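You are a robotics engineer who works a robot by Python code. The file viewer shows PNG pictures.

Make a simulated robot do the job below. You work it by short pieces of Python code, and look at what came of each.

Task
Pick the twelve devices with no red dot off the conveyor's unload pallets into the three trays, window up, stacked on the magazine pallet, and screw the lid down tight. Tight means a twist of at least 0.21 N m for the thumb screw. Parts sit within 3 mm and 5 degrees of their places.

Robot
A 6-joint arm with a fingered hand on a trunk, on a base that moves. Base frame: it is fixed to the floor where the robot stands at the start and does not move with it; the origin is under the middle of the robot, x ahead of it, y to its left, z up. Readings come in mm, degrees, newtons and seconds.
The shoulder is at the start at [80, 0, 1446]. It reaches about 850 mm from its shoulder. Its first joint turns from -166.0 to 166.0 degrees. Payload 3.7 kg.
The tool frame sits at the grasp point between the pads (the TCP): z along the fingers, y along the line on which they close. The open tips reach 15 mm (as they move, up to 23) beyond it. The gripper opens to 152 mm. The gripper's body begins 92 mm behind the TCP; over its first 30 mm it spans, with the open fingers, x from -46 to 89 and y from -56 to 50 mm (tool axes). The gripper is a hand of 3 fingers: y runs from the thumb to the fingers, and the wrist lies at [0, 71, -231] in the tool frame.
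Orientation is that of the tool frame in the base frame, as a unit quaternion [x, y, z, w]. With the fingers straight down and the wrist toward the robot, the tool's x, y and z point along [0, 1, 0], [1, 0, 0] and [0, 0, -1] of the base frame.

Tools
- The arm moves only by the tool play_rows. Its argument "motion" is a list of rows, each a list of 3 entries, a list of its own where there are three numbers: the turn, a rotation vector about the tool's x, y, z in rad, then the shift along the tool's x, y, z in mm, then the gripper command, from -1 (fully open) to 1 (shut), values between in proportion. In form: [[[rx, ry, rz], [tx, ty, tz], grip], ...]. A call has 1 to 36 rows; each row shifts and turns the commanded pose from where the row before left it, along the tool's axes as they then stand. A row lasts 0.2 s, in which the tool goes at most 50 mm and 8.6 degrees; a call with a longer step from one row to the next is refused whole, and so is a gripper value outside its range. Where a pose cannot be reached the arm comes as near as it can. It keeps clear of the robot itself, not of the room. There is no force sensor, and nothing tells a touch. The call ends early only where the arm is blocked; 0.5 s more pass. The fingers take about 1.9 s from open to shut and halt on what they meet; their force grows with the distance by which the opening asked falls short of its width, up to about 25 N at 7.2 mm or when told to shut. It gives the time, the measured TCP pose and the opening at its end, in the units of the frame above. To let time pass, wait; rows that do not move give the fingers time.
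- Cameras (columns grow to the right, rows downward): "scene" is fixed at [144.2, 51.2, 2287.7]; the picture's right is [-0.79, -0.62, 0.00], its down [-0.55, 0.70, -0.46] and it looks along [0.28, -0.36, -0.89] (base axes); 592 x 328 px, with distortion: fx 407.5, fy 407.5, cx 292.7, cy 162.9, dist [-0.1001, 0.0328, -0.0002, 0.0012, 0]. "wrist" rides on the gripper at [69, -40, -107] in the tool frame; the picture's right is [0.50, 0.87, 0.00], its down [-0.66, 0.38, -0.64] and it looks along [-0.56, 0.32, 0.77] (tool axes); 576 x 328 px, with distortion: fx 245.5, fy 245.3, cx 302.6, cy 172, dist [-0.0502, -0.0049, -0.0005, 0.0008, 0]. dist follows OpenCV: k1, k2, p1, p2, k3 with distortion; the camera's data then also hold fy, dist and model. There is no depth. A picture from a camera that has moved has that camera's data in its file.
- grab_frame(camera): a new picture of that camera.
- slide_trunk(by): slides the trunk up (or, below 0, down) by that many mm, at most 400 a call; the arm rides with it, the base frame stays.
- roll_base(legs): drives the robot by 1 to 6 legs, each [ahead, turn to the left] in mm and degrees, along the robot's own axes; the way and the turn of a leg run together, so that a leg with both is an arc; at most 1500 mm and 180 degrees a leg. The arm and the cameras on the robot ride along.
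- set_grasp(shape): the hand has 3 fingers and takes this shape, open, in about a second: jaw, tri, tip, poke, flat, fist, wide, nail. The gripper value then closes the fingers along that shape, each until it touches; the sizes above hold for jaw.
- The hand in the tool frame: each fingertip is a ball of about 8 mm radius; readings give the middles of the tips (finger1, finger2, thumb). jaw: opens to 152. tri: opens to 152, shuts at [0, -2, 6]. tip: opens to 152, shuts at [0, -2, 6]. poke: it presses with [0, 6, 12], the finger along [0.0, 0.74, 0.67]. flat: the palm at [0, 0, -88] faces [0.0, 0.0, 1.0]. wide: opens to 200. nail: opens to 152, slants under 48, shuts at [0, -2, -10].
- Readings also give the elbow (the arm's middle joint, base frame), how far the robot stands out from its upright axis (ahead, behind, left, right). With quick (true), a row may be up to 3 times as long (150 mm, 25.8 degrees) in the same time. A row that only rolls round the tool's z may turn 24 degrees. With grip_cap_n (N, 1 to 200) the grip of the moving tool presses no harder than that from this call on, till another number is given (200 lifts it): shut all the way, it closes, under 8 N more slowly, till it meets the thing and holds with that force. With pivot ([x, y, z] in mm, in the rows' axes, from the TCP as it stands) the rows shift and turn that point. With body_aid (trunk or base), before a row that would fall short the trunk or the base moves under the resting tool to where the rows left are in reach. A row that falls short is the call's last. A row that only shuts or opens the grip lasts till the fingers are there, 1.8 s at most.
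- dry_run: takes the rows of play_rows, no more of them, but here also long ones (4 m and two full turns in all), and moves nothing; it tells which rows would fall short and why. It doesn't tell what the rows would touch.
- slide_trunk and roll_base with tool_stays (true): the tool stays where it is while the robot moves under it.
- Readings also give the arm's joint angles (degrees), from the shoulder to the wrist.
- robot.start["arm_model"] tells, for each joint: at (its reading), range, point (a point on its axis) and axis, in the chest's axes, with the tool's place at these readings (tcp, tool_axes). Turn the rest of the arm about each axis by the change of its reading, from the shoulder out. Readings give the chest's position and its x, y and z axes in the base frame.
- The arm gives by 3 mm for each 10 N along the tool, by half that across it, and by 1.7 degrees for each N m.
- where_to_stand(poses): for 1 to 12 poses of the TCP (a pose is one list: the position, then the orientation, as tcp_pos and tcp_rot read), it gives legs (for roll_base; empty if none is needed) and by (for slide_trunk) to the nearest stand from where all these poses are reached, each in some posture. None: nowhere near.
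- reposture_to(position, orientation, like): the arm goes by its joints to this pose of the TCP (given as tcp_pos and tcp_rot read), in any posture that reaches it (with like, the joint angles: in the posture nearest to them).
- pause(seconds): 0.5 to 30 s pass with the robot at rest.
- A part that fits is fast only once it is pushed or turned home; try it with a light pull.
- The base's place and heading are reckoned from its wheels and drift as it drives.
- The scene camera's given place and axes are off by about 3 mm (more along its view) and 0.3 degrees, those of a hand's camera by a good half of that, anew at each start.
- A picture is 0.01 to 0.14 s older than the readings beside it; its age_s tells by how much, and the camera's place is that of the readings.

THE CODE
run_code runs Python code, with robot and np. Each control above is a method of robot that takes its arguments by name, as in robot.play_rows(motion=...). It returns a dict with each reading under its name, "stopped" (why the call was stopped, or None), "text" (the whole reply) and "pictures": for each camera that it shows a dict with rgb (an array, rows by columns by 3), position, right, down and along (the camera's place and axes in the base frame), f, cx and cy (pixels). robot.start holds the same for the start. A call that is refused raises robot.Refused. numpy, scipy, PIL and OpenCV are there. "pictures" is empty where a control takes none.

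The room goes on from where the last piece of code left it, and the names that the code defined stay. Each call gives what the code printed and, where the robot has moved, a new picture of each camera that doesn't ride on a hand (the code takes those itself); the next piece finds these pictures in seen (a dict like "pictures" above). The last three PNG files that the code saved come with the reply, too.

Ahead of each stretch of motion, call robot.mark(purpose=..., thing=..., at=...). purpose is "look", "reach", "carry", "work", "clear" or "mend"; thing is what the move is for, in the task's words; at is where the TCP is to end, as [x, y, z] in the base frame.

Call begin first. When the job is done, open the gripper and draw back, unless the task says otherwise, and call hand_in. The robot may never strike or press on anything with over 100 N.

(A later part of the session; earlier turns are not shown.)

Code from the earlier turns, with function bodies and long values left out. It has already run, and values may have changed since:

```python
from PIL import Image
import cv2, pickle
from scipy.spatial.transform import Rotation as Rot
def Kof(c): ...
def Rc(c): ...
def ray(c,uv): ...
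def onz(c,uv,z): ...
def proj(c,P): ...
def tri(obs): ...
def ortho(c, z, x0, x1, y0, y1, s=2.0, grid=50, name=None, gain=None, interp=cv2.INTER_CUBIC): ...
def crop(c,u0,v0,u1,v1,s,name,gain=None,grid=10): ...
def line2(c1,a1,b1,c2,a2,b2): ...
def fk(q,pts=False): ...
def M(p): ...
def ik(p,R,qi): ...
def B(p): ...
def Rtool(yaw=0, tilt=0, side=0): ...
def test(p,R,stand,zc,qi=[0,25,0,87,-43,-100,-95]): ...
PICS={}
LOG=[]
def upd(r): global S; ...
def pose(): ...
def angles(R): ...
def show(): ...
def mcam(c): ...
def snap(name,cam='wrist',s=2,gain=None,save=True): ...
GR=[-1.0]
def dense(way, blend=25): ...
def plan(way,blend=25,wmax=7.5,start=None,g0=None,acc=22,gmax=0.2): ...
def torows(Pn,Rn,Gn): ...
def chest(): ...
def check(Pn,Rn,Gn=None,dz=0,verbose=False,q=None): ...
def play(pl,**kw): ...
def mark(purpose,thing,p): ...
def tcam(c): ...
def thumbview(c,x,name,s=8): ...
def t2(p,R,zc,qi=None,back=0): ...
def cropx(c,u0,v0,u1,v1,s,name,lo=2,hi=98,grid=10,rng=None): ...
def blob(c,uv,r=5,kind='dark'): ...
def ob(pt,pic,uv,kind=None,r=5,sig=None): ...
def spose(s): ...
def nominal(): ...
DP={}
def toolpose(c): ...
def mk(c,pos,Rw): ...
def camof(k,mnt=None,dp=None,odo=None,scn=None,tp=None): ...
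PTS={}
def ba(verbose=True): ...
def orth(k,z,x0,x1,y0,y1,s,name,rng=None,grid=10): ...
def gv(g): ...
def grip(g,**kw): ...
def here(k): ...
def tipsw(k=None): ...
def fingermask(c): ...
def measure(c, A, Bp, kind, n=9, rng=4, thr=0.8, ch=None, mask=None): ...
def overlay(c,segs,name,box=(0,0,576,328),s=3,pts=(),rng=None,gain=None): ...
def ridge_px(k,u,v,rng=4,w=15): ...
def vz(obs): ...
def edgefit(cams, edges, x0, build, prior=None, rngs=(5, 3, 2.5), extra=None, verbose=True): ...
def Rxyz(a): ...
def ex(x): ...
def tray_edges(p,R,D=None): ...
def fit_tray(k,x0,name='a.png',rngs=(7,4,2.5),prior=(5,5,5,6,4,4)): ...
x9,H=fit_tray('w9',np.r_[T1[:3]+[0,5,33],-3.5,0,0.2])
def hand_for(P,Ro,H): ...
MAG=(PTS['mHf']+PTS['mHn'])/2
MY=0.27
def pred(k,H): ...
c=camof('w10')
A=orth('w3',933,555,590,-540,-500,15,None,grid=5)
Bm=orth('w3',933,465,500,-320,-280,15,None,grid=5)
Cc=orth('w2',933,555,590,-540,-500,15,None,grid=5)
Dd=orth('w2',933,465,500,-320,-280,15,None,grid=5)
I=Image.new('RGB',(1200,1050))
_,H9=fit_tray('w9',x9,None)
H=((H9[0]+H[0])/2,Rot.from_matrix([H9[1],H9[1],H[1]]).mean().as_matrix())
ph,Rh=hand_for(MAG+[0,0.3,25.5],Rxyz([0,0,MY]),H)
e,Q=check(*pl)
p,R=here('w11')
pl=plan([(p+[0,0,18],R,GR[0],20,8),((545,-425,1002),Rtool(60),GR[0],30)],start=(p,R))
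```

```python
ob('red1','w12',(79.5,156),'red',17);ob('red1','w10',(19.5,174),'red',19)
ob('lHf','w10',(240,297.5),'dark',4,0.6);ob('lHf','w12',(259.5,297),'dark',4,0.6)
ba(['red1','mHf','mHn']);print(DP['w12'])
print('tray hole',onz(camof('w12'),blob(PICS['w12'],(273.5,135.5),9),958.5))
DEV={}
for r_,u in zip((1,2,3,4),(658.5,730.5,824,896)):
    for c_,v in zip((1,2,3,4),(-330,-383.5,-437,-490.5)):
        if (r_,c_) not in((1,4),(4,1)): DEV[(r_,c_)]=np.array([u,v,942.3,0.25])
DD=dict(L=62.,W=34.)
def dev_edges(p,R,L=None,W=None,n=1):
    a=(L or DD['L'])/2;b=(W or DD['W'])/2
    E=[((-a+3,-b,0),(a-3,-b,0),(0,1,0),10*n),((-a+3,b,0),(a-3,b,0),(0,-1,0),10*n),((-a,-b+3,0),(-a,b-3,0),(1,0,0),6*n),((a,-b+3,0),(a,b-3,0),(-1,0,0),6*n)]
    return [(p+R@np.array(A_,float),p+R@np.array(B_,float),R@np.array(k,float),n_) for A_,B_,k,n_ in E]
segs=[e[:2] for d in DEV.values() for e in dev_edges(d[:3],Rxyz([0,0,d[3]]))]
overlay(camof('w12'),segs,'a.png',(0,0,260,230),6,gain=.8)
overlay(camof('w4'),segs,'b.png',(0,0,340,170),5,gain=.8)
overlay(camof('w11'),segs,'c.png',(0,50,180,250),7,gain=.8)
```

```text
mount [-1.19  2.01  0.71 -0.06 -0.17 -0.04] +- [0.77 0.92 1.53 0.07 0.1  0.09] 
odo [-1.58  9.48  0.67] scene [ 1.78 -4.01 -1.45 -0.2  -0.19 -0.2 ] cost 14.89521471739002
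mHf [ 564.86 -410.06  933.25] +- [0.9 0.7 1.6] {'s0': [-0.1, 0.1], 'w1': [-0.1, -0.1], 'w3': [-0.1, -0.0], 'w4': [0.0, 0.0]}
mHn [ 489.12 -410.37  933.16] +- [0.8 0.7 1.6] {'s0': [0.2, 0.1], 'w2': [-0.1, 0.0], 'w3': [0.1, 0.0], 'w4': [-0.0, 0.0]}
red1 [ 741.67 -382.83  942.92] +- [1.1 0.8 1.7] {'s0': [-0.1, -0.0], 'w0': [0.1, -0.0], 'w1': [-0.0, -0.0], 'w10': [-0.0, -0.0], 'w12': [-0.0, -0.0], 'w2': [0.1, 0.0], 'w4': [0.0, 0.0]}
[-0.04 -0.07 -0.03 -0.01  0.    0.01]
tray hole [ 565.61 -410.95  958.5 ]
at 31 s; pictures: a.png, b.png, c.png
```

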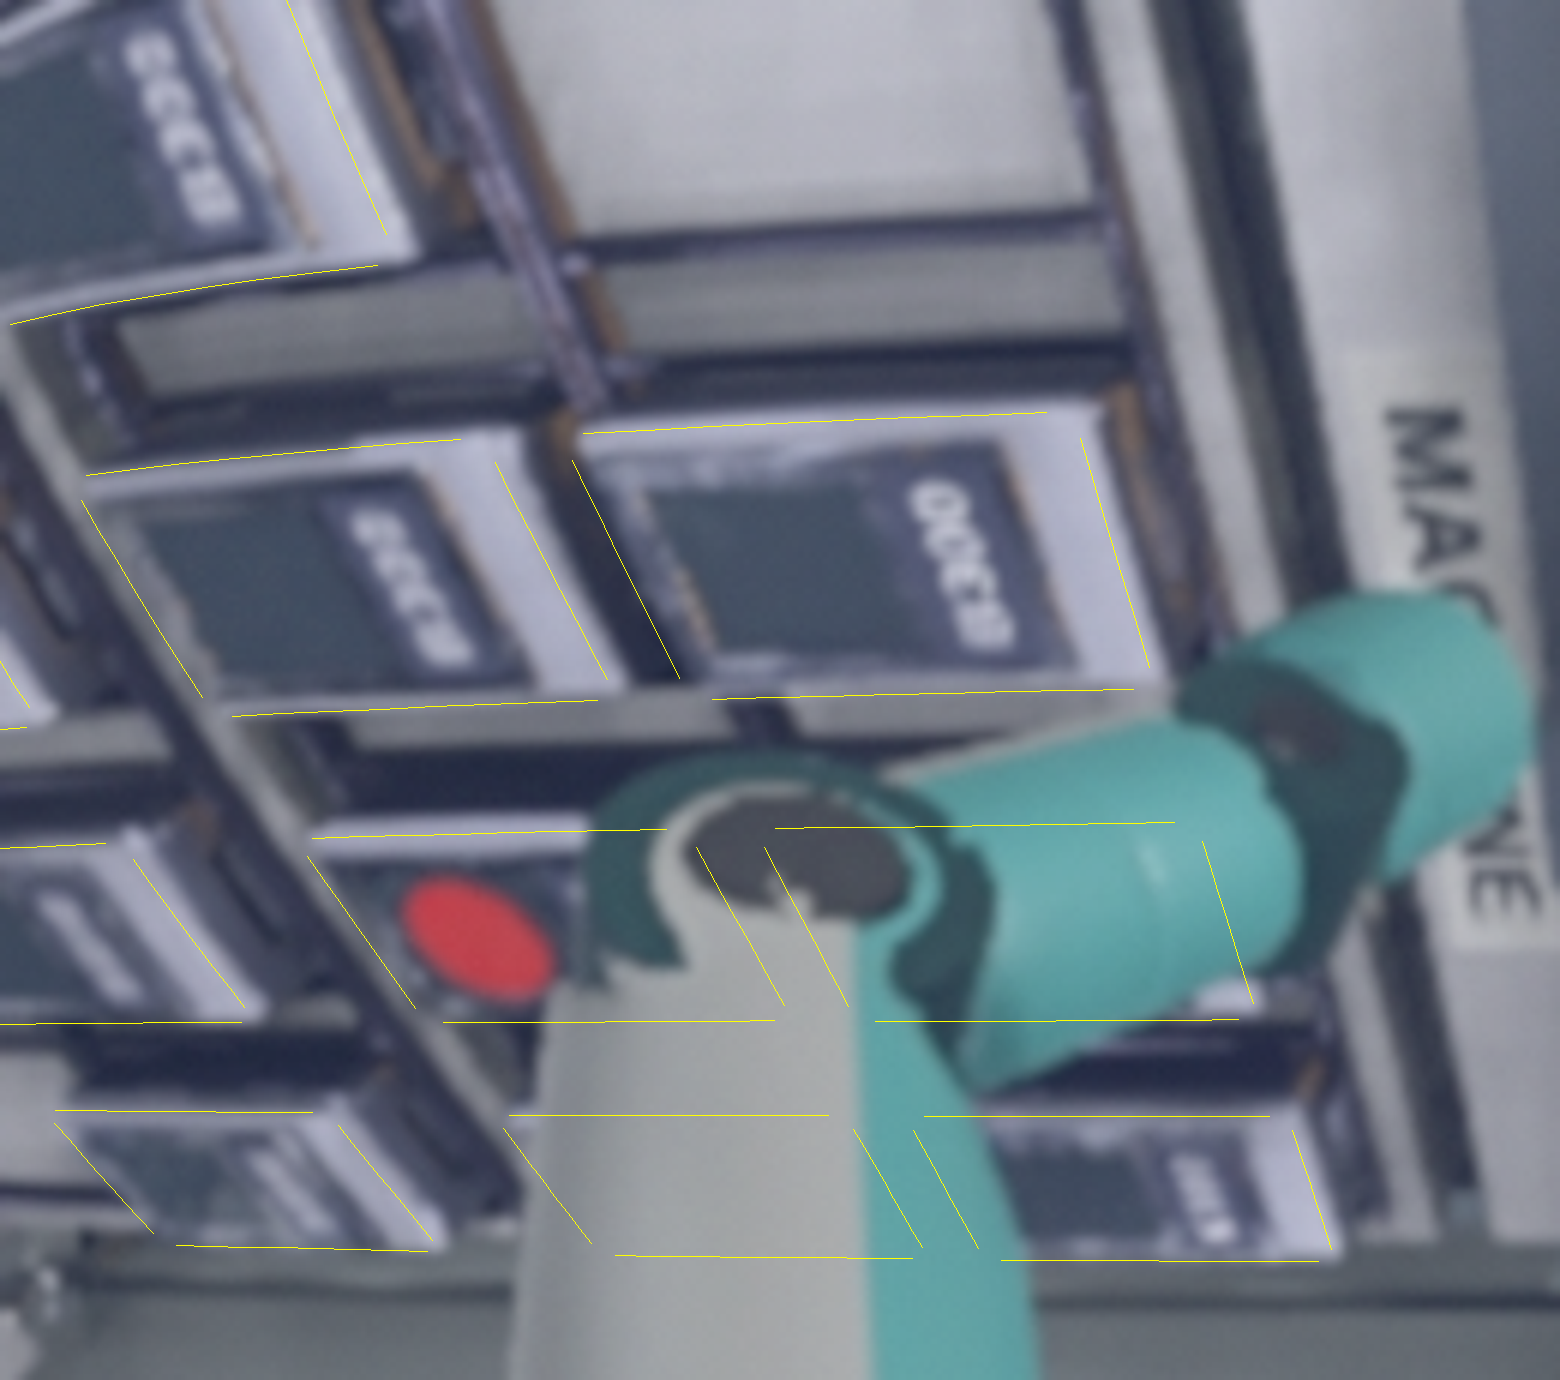

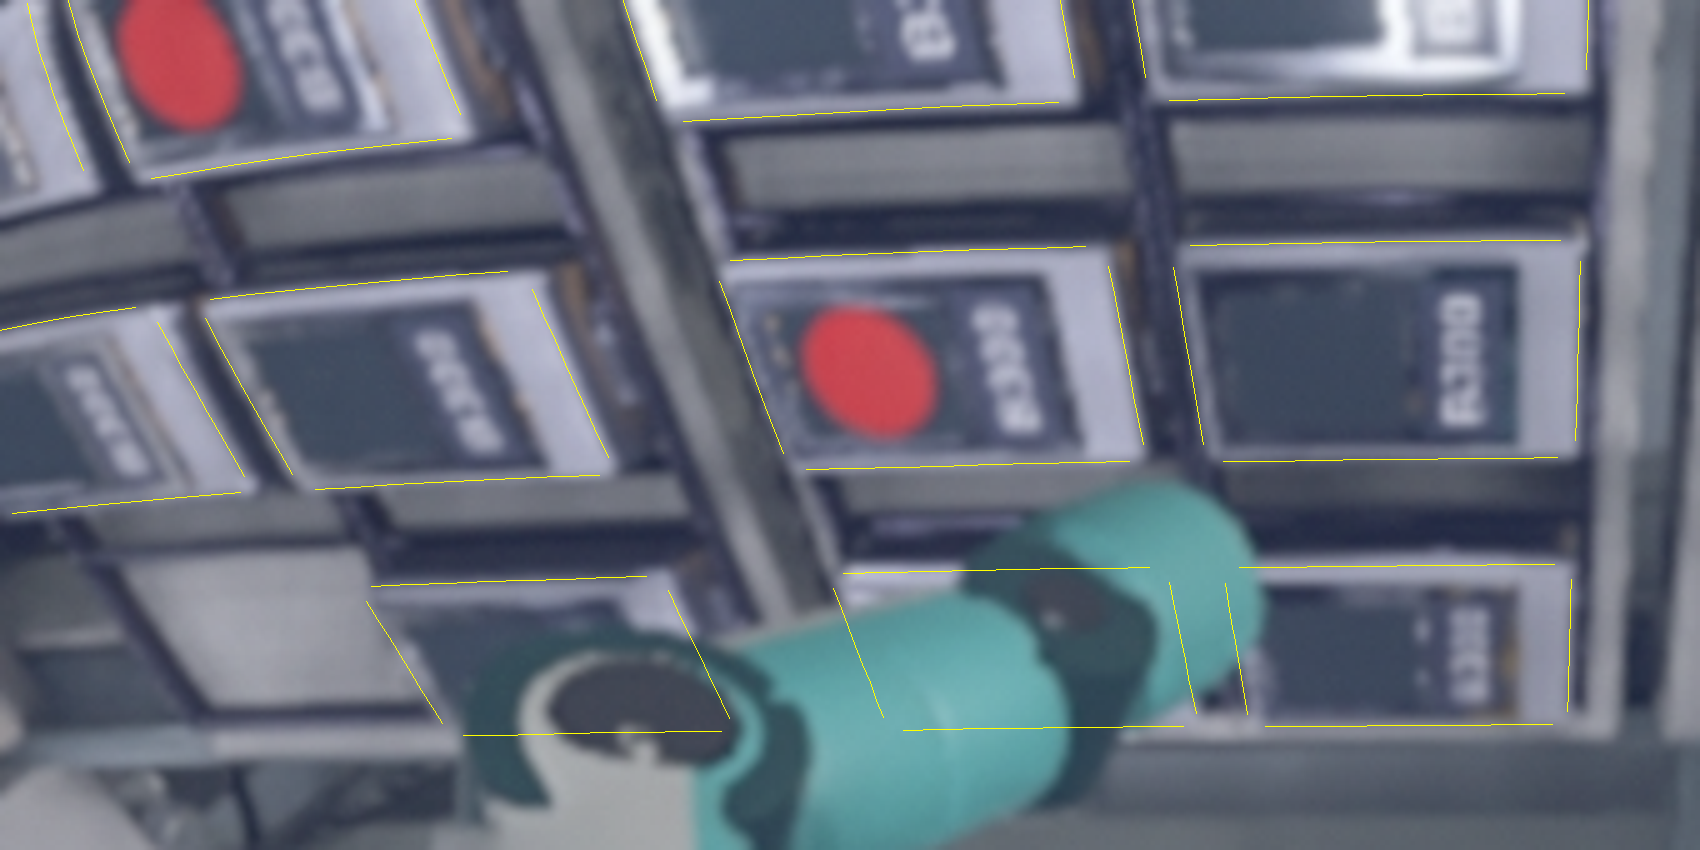

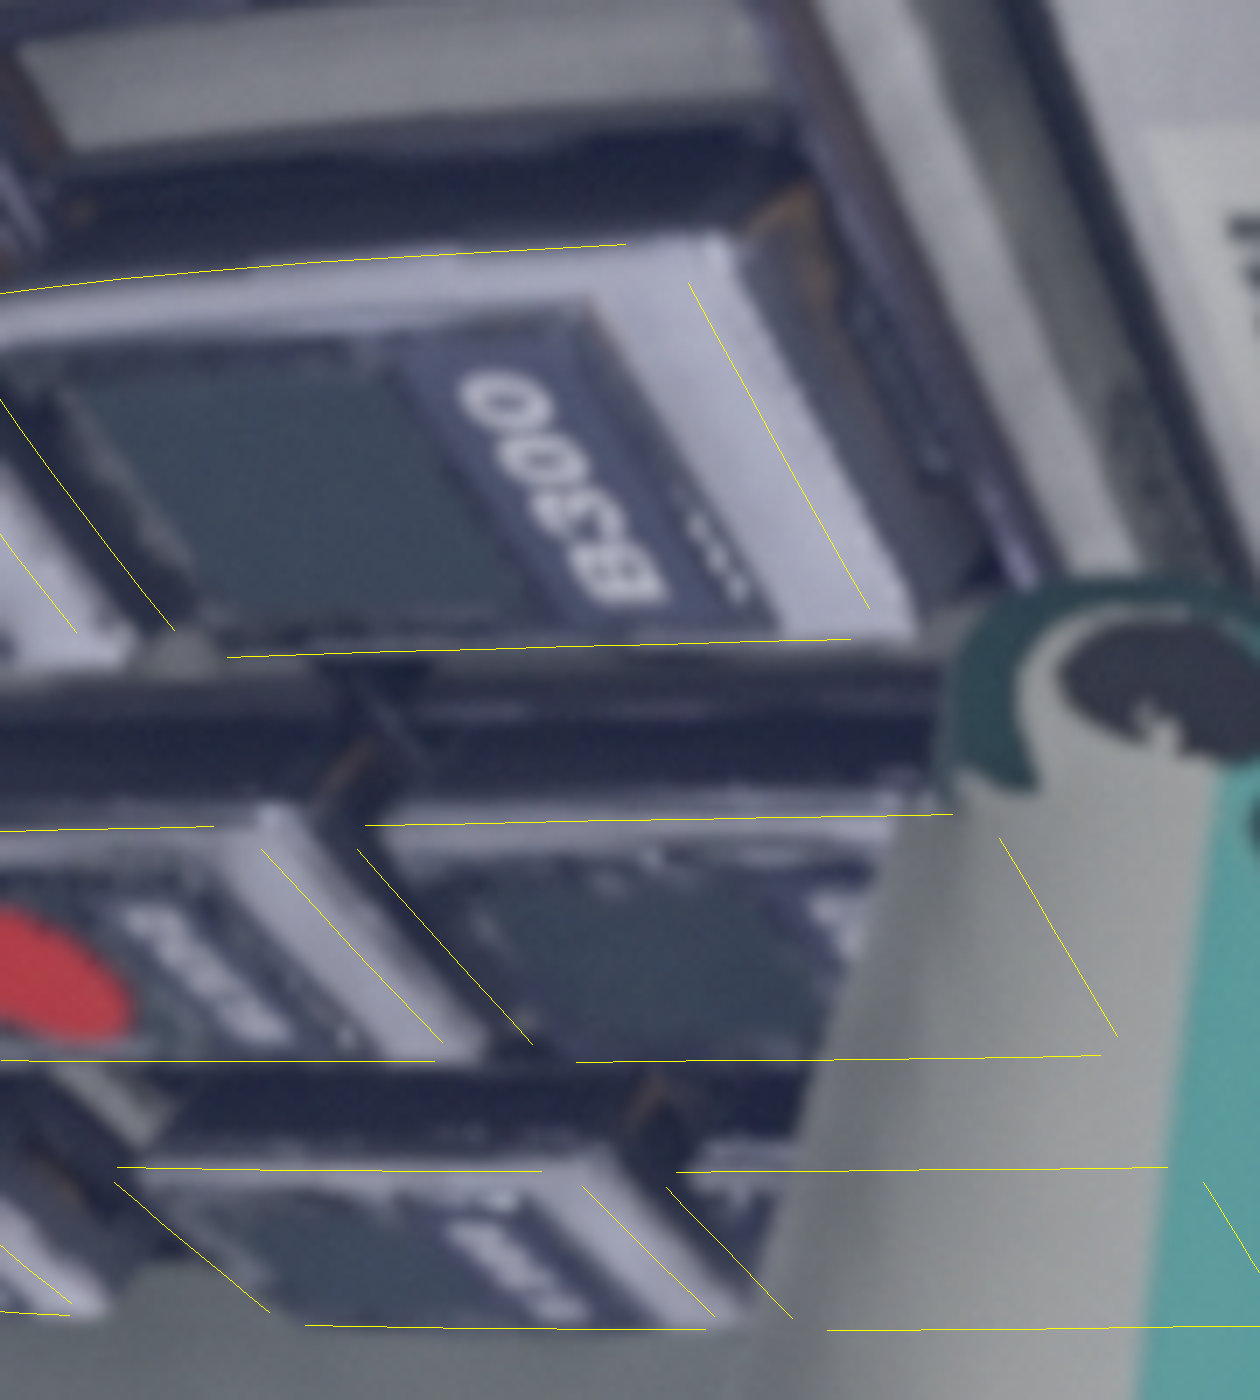

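```python
ks=[(1,2),(1,3),(2,2),(2,3),(3,2),(1,1)]
cams=[camof(k) for k in('w4','w12','w11','w10')]
def E_(x):
    E=[]
    for i,k in enumerate(ks): E+=dev_edges(np.r_[x[3+3*i:5+3*i],x[0]],Rxyz([0,0,x[5+3*i]]),x[1],x[2])
    return E
x0=np.r_[940.3,62,34,np.ravel([[DEV[k][0]-.5,DEV[k][1]+.5,.25] for k in ks])]
_fm=fingermask
def handmask(c):
    m=_fm(c).copy();H_,W_=m.shape;mm=np.zeros((H_,W_),np.uint8)
    g=c['S']['finger_gap'] if 'S' in c else 56
    sh=int(np.clip((56-g)*1.3,-30,32))
    cv2.fillPoly(mm,[np.array([[92+sh,122],[165+sh,122],[185+sh//2,328],[72,328],[86+sh,165]],np.int32),np.array([[425-sh,122],[502-sh,122],[522,328],[412-sh//2,328]],np.int32)],1)
    return m|(mm>0)
fingermask=handmask
x,C,mp=edgefit(cams,E_,x0,None,prior=np.r_[3,2,2,[2,2,1]*len(ks)],rngs=(4,3,2.5),verbose=False)
print(x[:3],C[:3]);print(x[3:].reshape(-1,3))
overlay(cams[1],[e[:2] for e in E_(x)],'a.png',(0,0,260,230),6,[m[1] for m in mp if m[0]==1],gain=.8)
overlay(cams[0],[e[:2] for e in E_(x)],'b.png',(0,0,340,170),5,[m[1] for m in mp if m[0]==0],gain=.8)
```

```text
[938.97  63.37  35.58] [0.09 0.09 0.06]
[[ 658.57 -382.63    0.64]
 [ 658.36 -436.08   -0.32]
 [ 731.88 -382.03   -1.14]
 [ 731.2  -436.07    0.59]
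 [ 826.18 -381.91   -0.35]
 [ 658.56 -327.69    1.16]]
at 31 s; pictures: a.png, b.png
```

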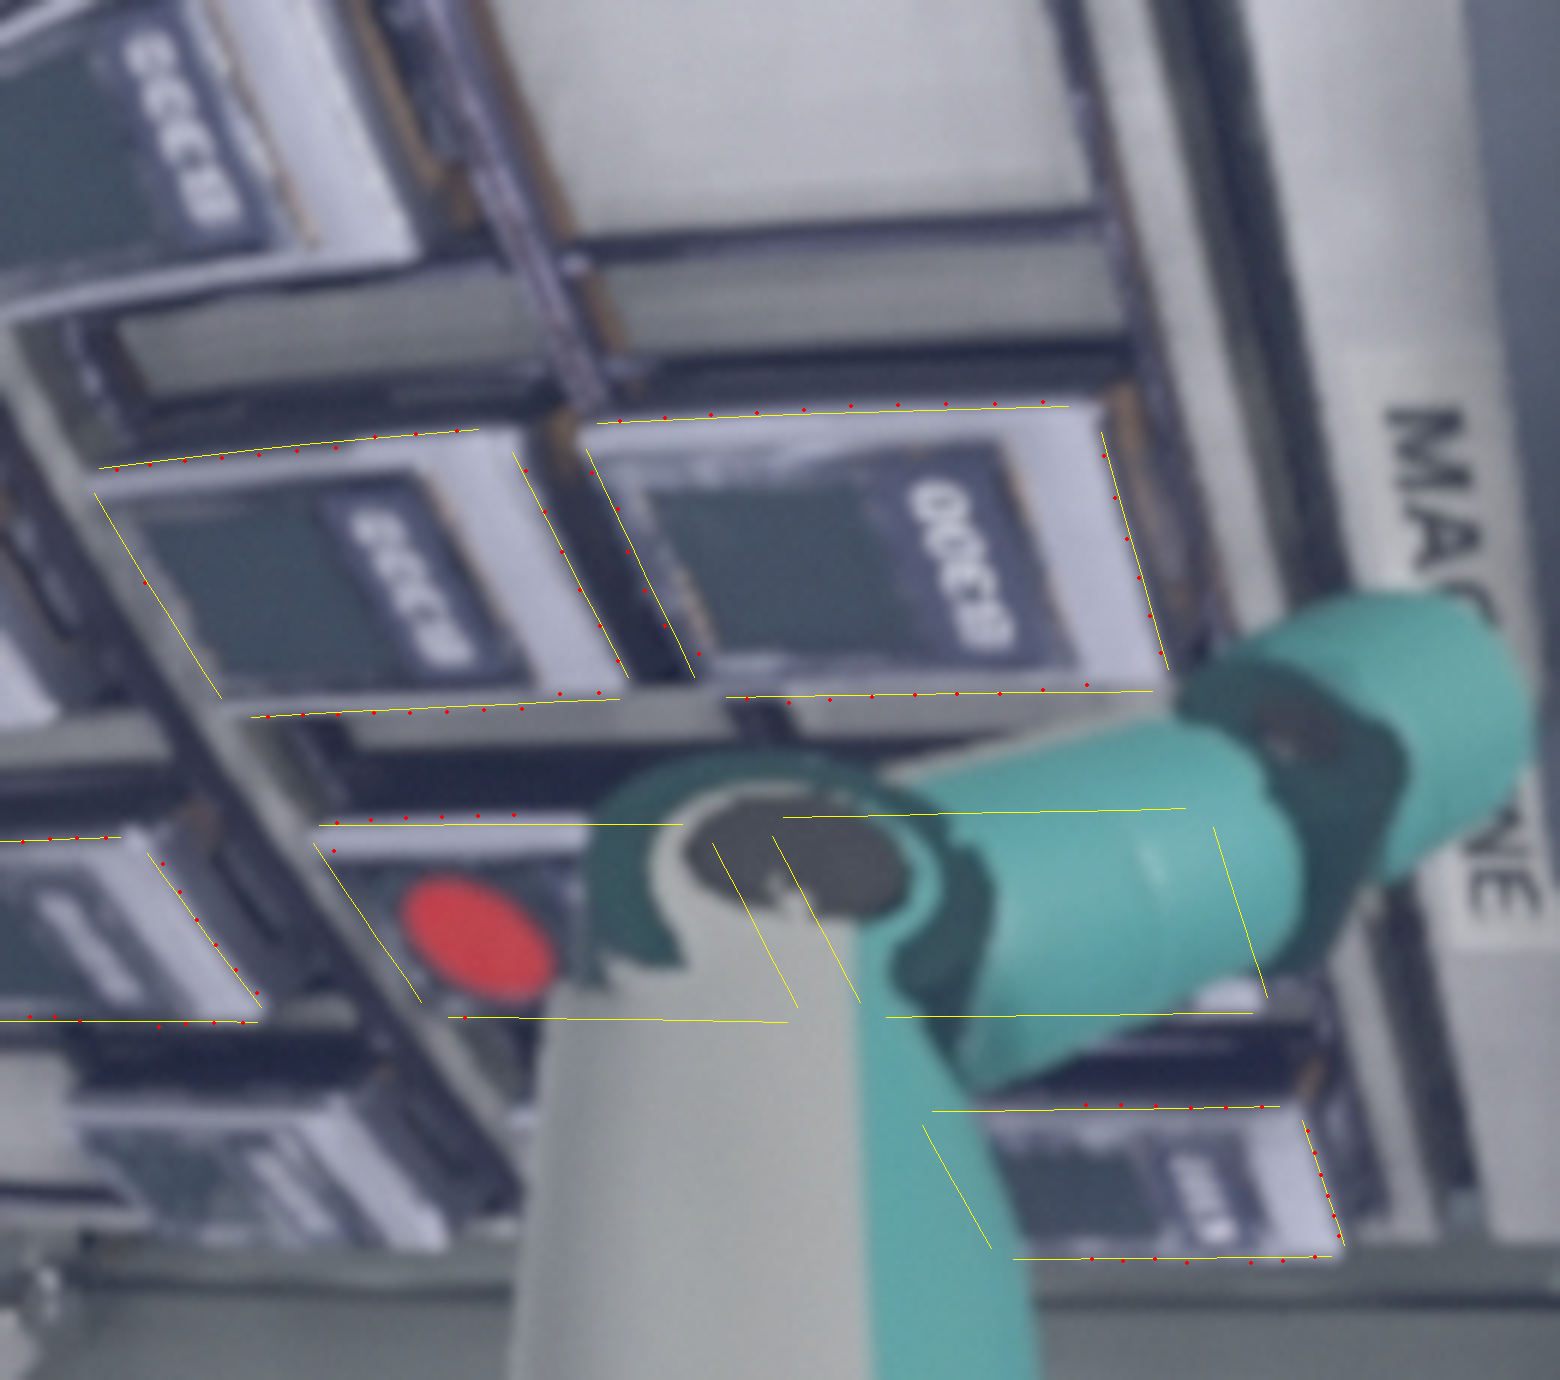

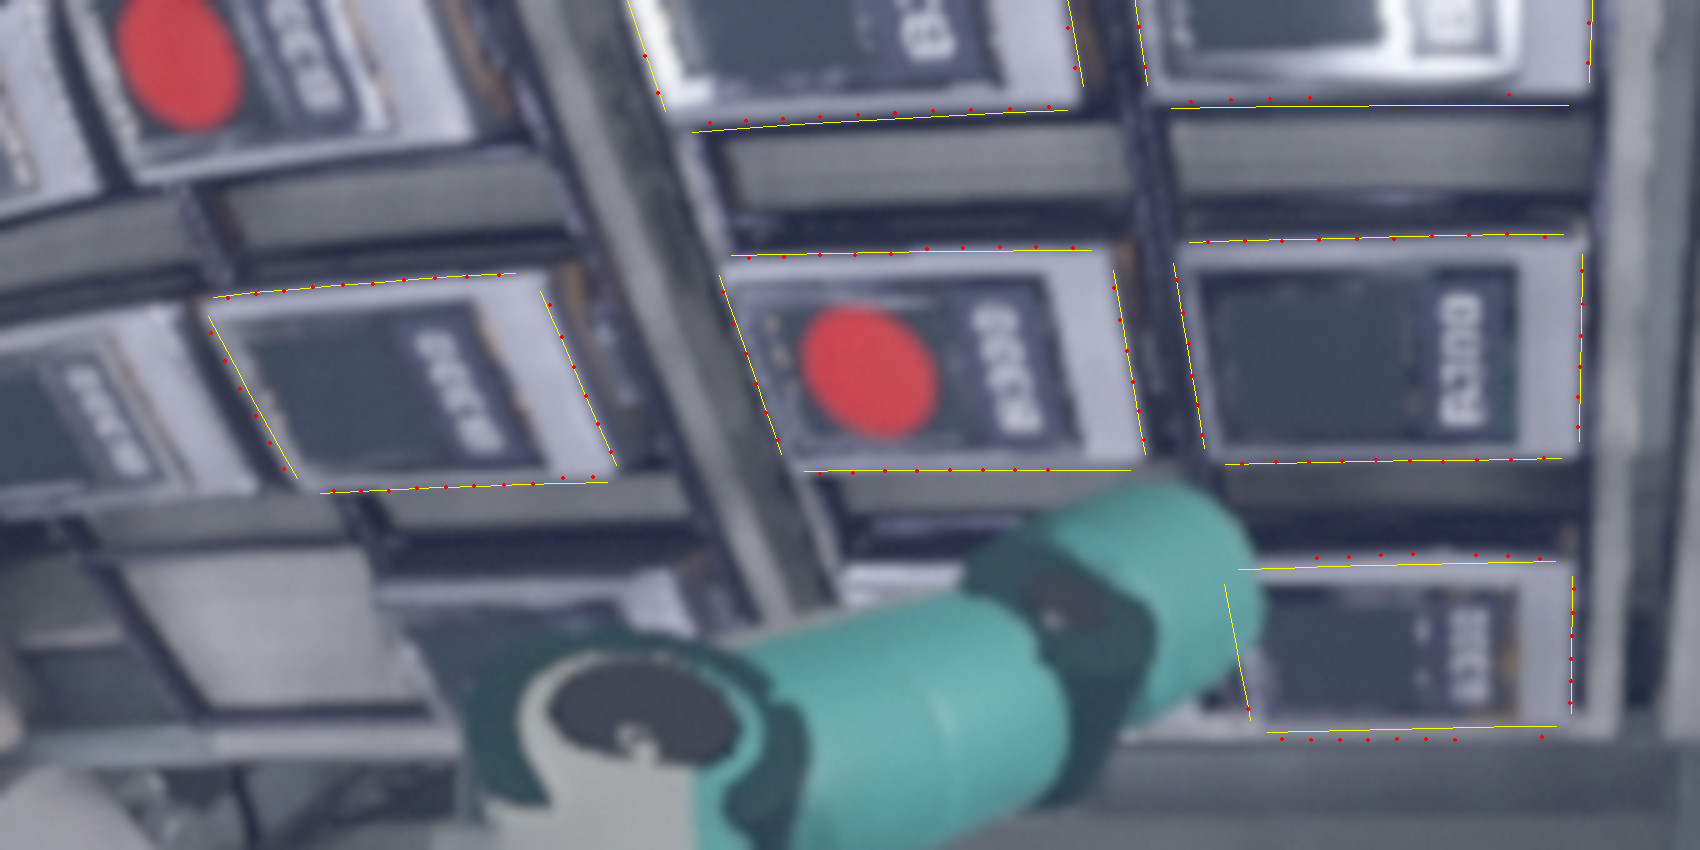

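```python
print('nest rim',vz([('w12',ridge_px('w12',140,39.5,3,6)),('w10',ridge_px('w10',75,39.5,3,6)),('w3',ridge_px('w3',170,98,3,6)),('w11',ridge_px('w11',60,44,3,6))]))
DD.update(L=63.,W=35.);ZD=939.5
for (r_,c_) in DEV: DEV[(r_,c_)]=np.array([(658.4,731.3,825.5,898.3)[r_-1],(-328.3,-382.3,-436.3,-490.3)[c_-1],ZD,0.25])
d=DEV[(2,1)]
tp=np.array([d[0],d[1]-9.8,968])
pl=plan([(tp+[-25,-12,26],Rtool(60),GR[0],42,25),(tp,Rtool(60),GR[0],25)],start=here('w12'));e,Q=check(*pl);assert e<1
mark('reach','device, row 2 left',(d[0],d[1]-9.8,942))
play(pl);show();snap('w13',s=3,gain=0.8);print(here('w13')[0],angles(here('w13')[1]))
def fit_dev(k,x0,name='a.png',free=(0,1,5),prior=(2,2,2,4,4,2),rngs=(5,3,2.5),use=(0,1,2,3),box=(170,40,440,260)):
    c=camof(k);x0=np.array(x0,float);free=list(free)
    def full(y): x=x0.copy();x[free]=y;return x
    def E_(y): x=full(y);E=dev_edges(x[:3],Rxyz(x[3:]),n=2);return [E[i] for i in use]
    y,C,mp=edgefit([c],E_,x0[free],None,prior=np.array(prior,float)[free],rngs=rngs);x=full(y)
    p,R=here(k);print(k,'dev',x,'+-',C,'rel TCP',x[:3]-p)
    if name: overlay(c,[e[:2] for e in dev_edges(x[:3],Rxyz(x[3:]))],name,box,5,[m[1] for m in mp],gain=.8)
    return x,(R.T@(x[:3]-p),R.T@Rxyz(x[3:]))
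x13,_=fit_dev('w13',np.r_[d[:3],0,0,d[3]])
```

```text
nest rim (array([-469.18,  931.12]), array([ 0.37, -0.03,  0.35, -0.69]))
rows 8 ik err 0.0 qmin [  -7.    2.    0.   82.  -25.  -96. -161.] qmax [   6.   29.    0.  131.  -17.  -79. -143.] elbow zmin [ 270. -379. 1080.]
t 33.4 p [ 731.93 -337.82  968.9 ] yaw/tilt/side [60.02 -0.41 -0.01] gap 56.6 q [-6.6, 29.2, 0.0, 81.9, -24.5, -79.5, -143.0] chest [ 142.88 -381.16 1419.4 ] stop None
  tips [[31.0, 18.1, 5.9], [-32.1, 17.9, 5.8], [-0.3, -36.4, 6.7]]
[ 731.38 -337.67  968.33] [59.95 -0.34  0.07]
edges [(0, 0, 17, 0.1), (0, 1, 5, -1.7), (0, 2, 6, 0.2), (0, 3, 5, -0.2)]
w13 dev [ 732.   -329.21  939.5     0.      0.     -0.47] +- [0.09 0.06 0.25] rel TCP [  0.62   8.46 -28.83]
at 33 s; pictures: scene, w13.png, a.png
```

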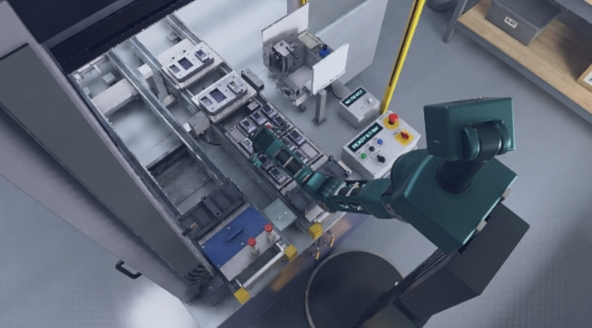

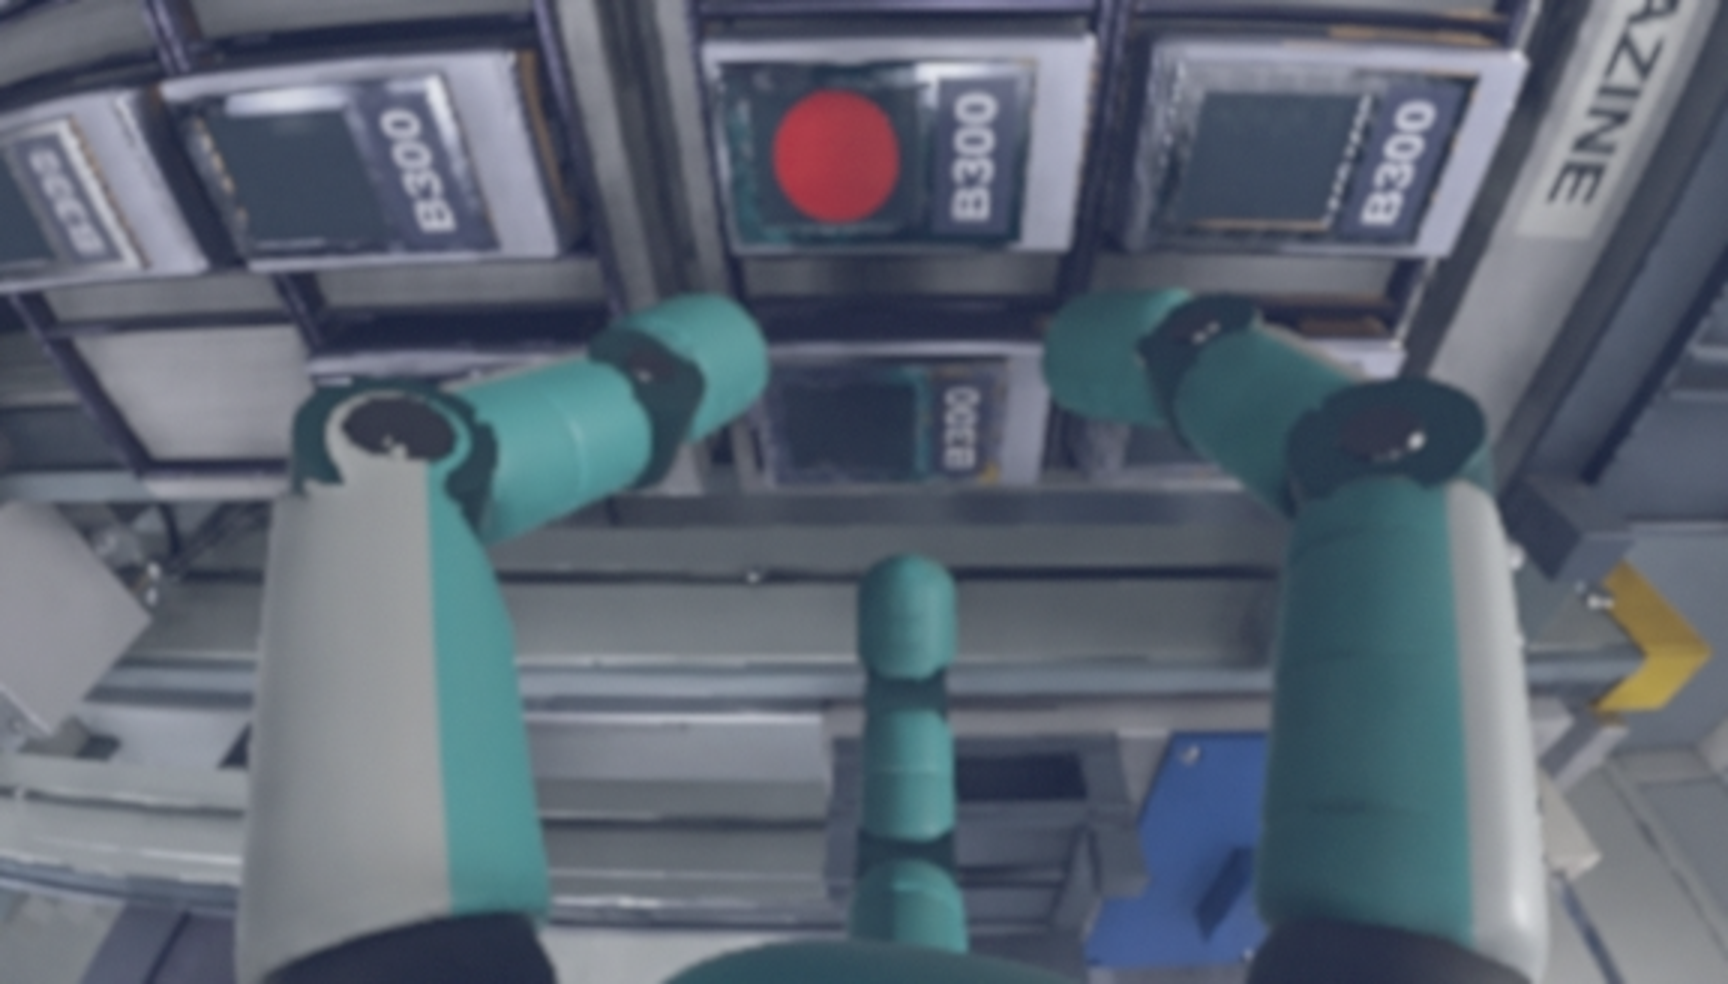

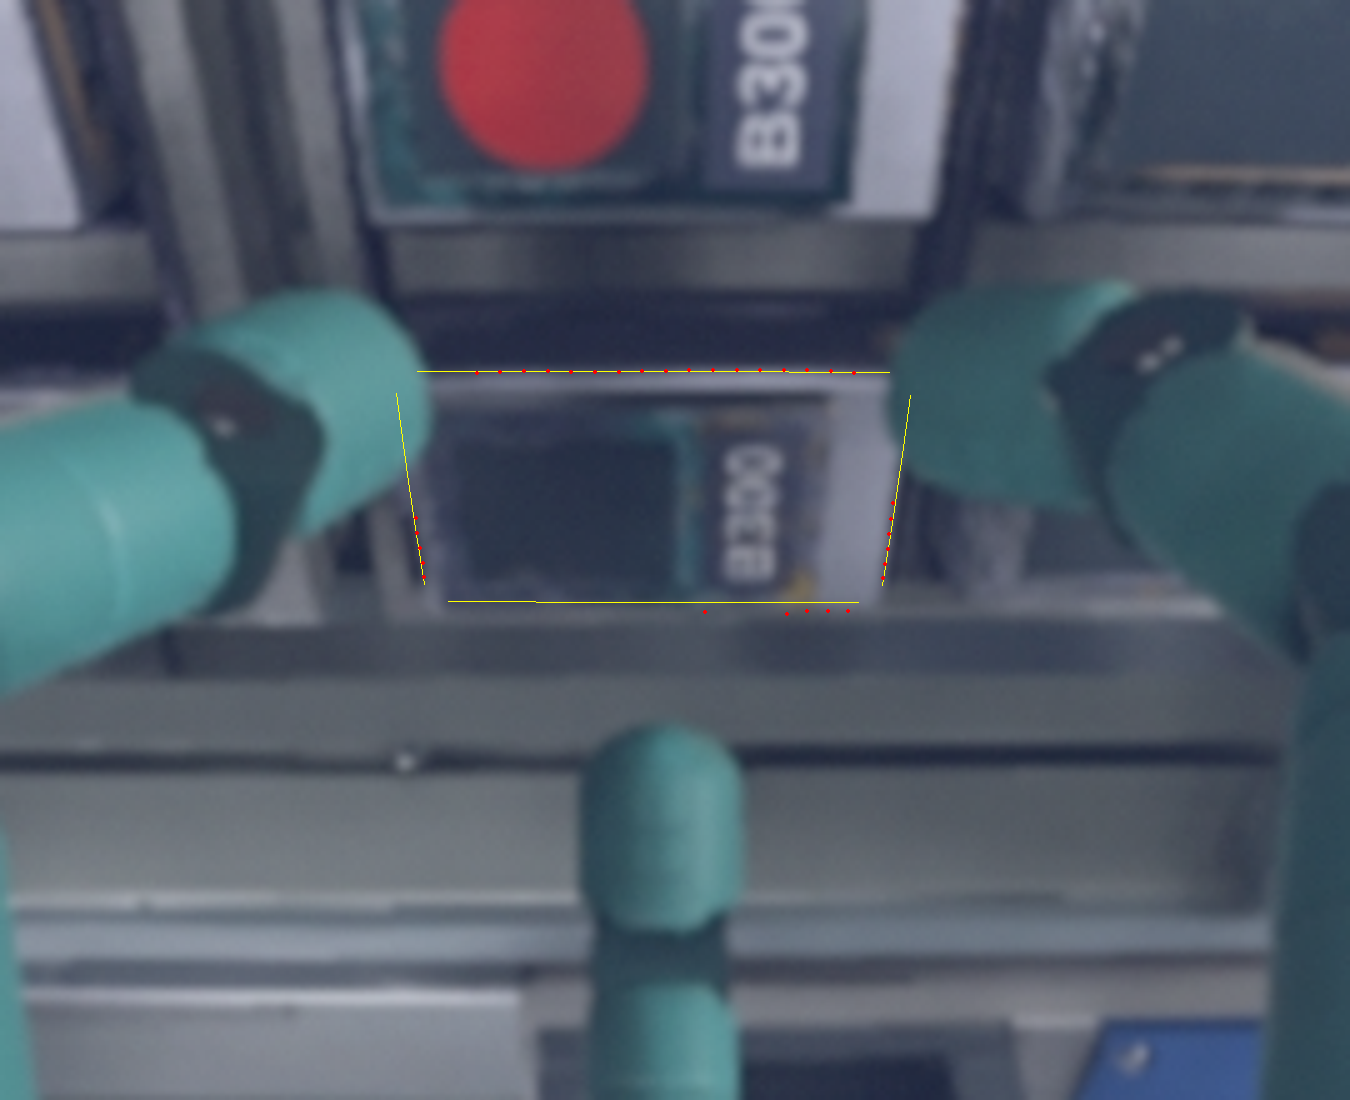

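```python
ob('red1','w13',(279,52),'red',27);ba(['red1']);print(DP['w13'])
ims=[orth(k,939.5,690,770,-415,-345,8,None,grid=5) for k in('w13','w4','w11')]+[orth(k,928,690,770,-415,-345,8,None,grid=5,rng=(0,130)) for k in('w13','w4','w11')]
I=Image.new('RGB',(ims[0].width*3,ims[0].height*2))
for i,a in enumerate(ims): I.paste(a,(i%3*a.width,i//3*a.height))
I.save('a.png')
ims=[orth(k,926,615,705,-520,-445,7,None,grid=5) for k in('w3','w12','w10')]+[orth(k,922,615,705,-520,-445,7,None,grid=5) for k in('w3','w12','w10')]
I=Image.new('RGB',(ims[0].width*3,ims[0].height*2))
for i,a in enumerate(ims): I.paste(a,(i%3*a.width,i//3*a.height))
I.save('b.png')
```

```text
mount [-1.27  2.01  0.69 -0.04 -0.17 -0.02] +- [0.77 0.92 1.53 0.07 0.1  0.08] 
odo [-1.56  9.91  0.73] scene [ 1.64 -4.2  -1.44 -0.19 -0.21 -0.23] cost 16.052763859080823
red1 [ 742.41 -382.62  942.51] +- [1.  0.8 1.7] {'s0': [-0.1, -0.0], 'w0': [0.1, -0.0], 'w1': [0.1, -0.0], 'w10': [-0.0, -0.1], 'w12': [-0.0, -0.0], 'w13': [0.1, 0.0], 'w2': [0.0, 0.0], 'w4': [-0.1, 0.0]}
[-0.45  0.07 -0.02  0.    0.01 -0.01]
at 33 s; pictures: a.png, b.png
```

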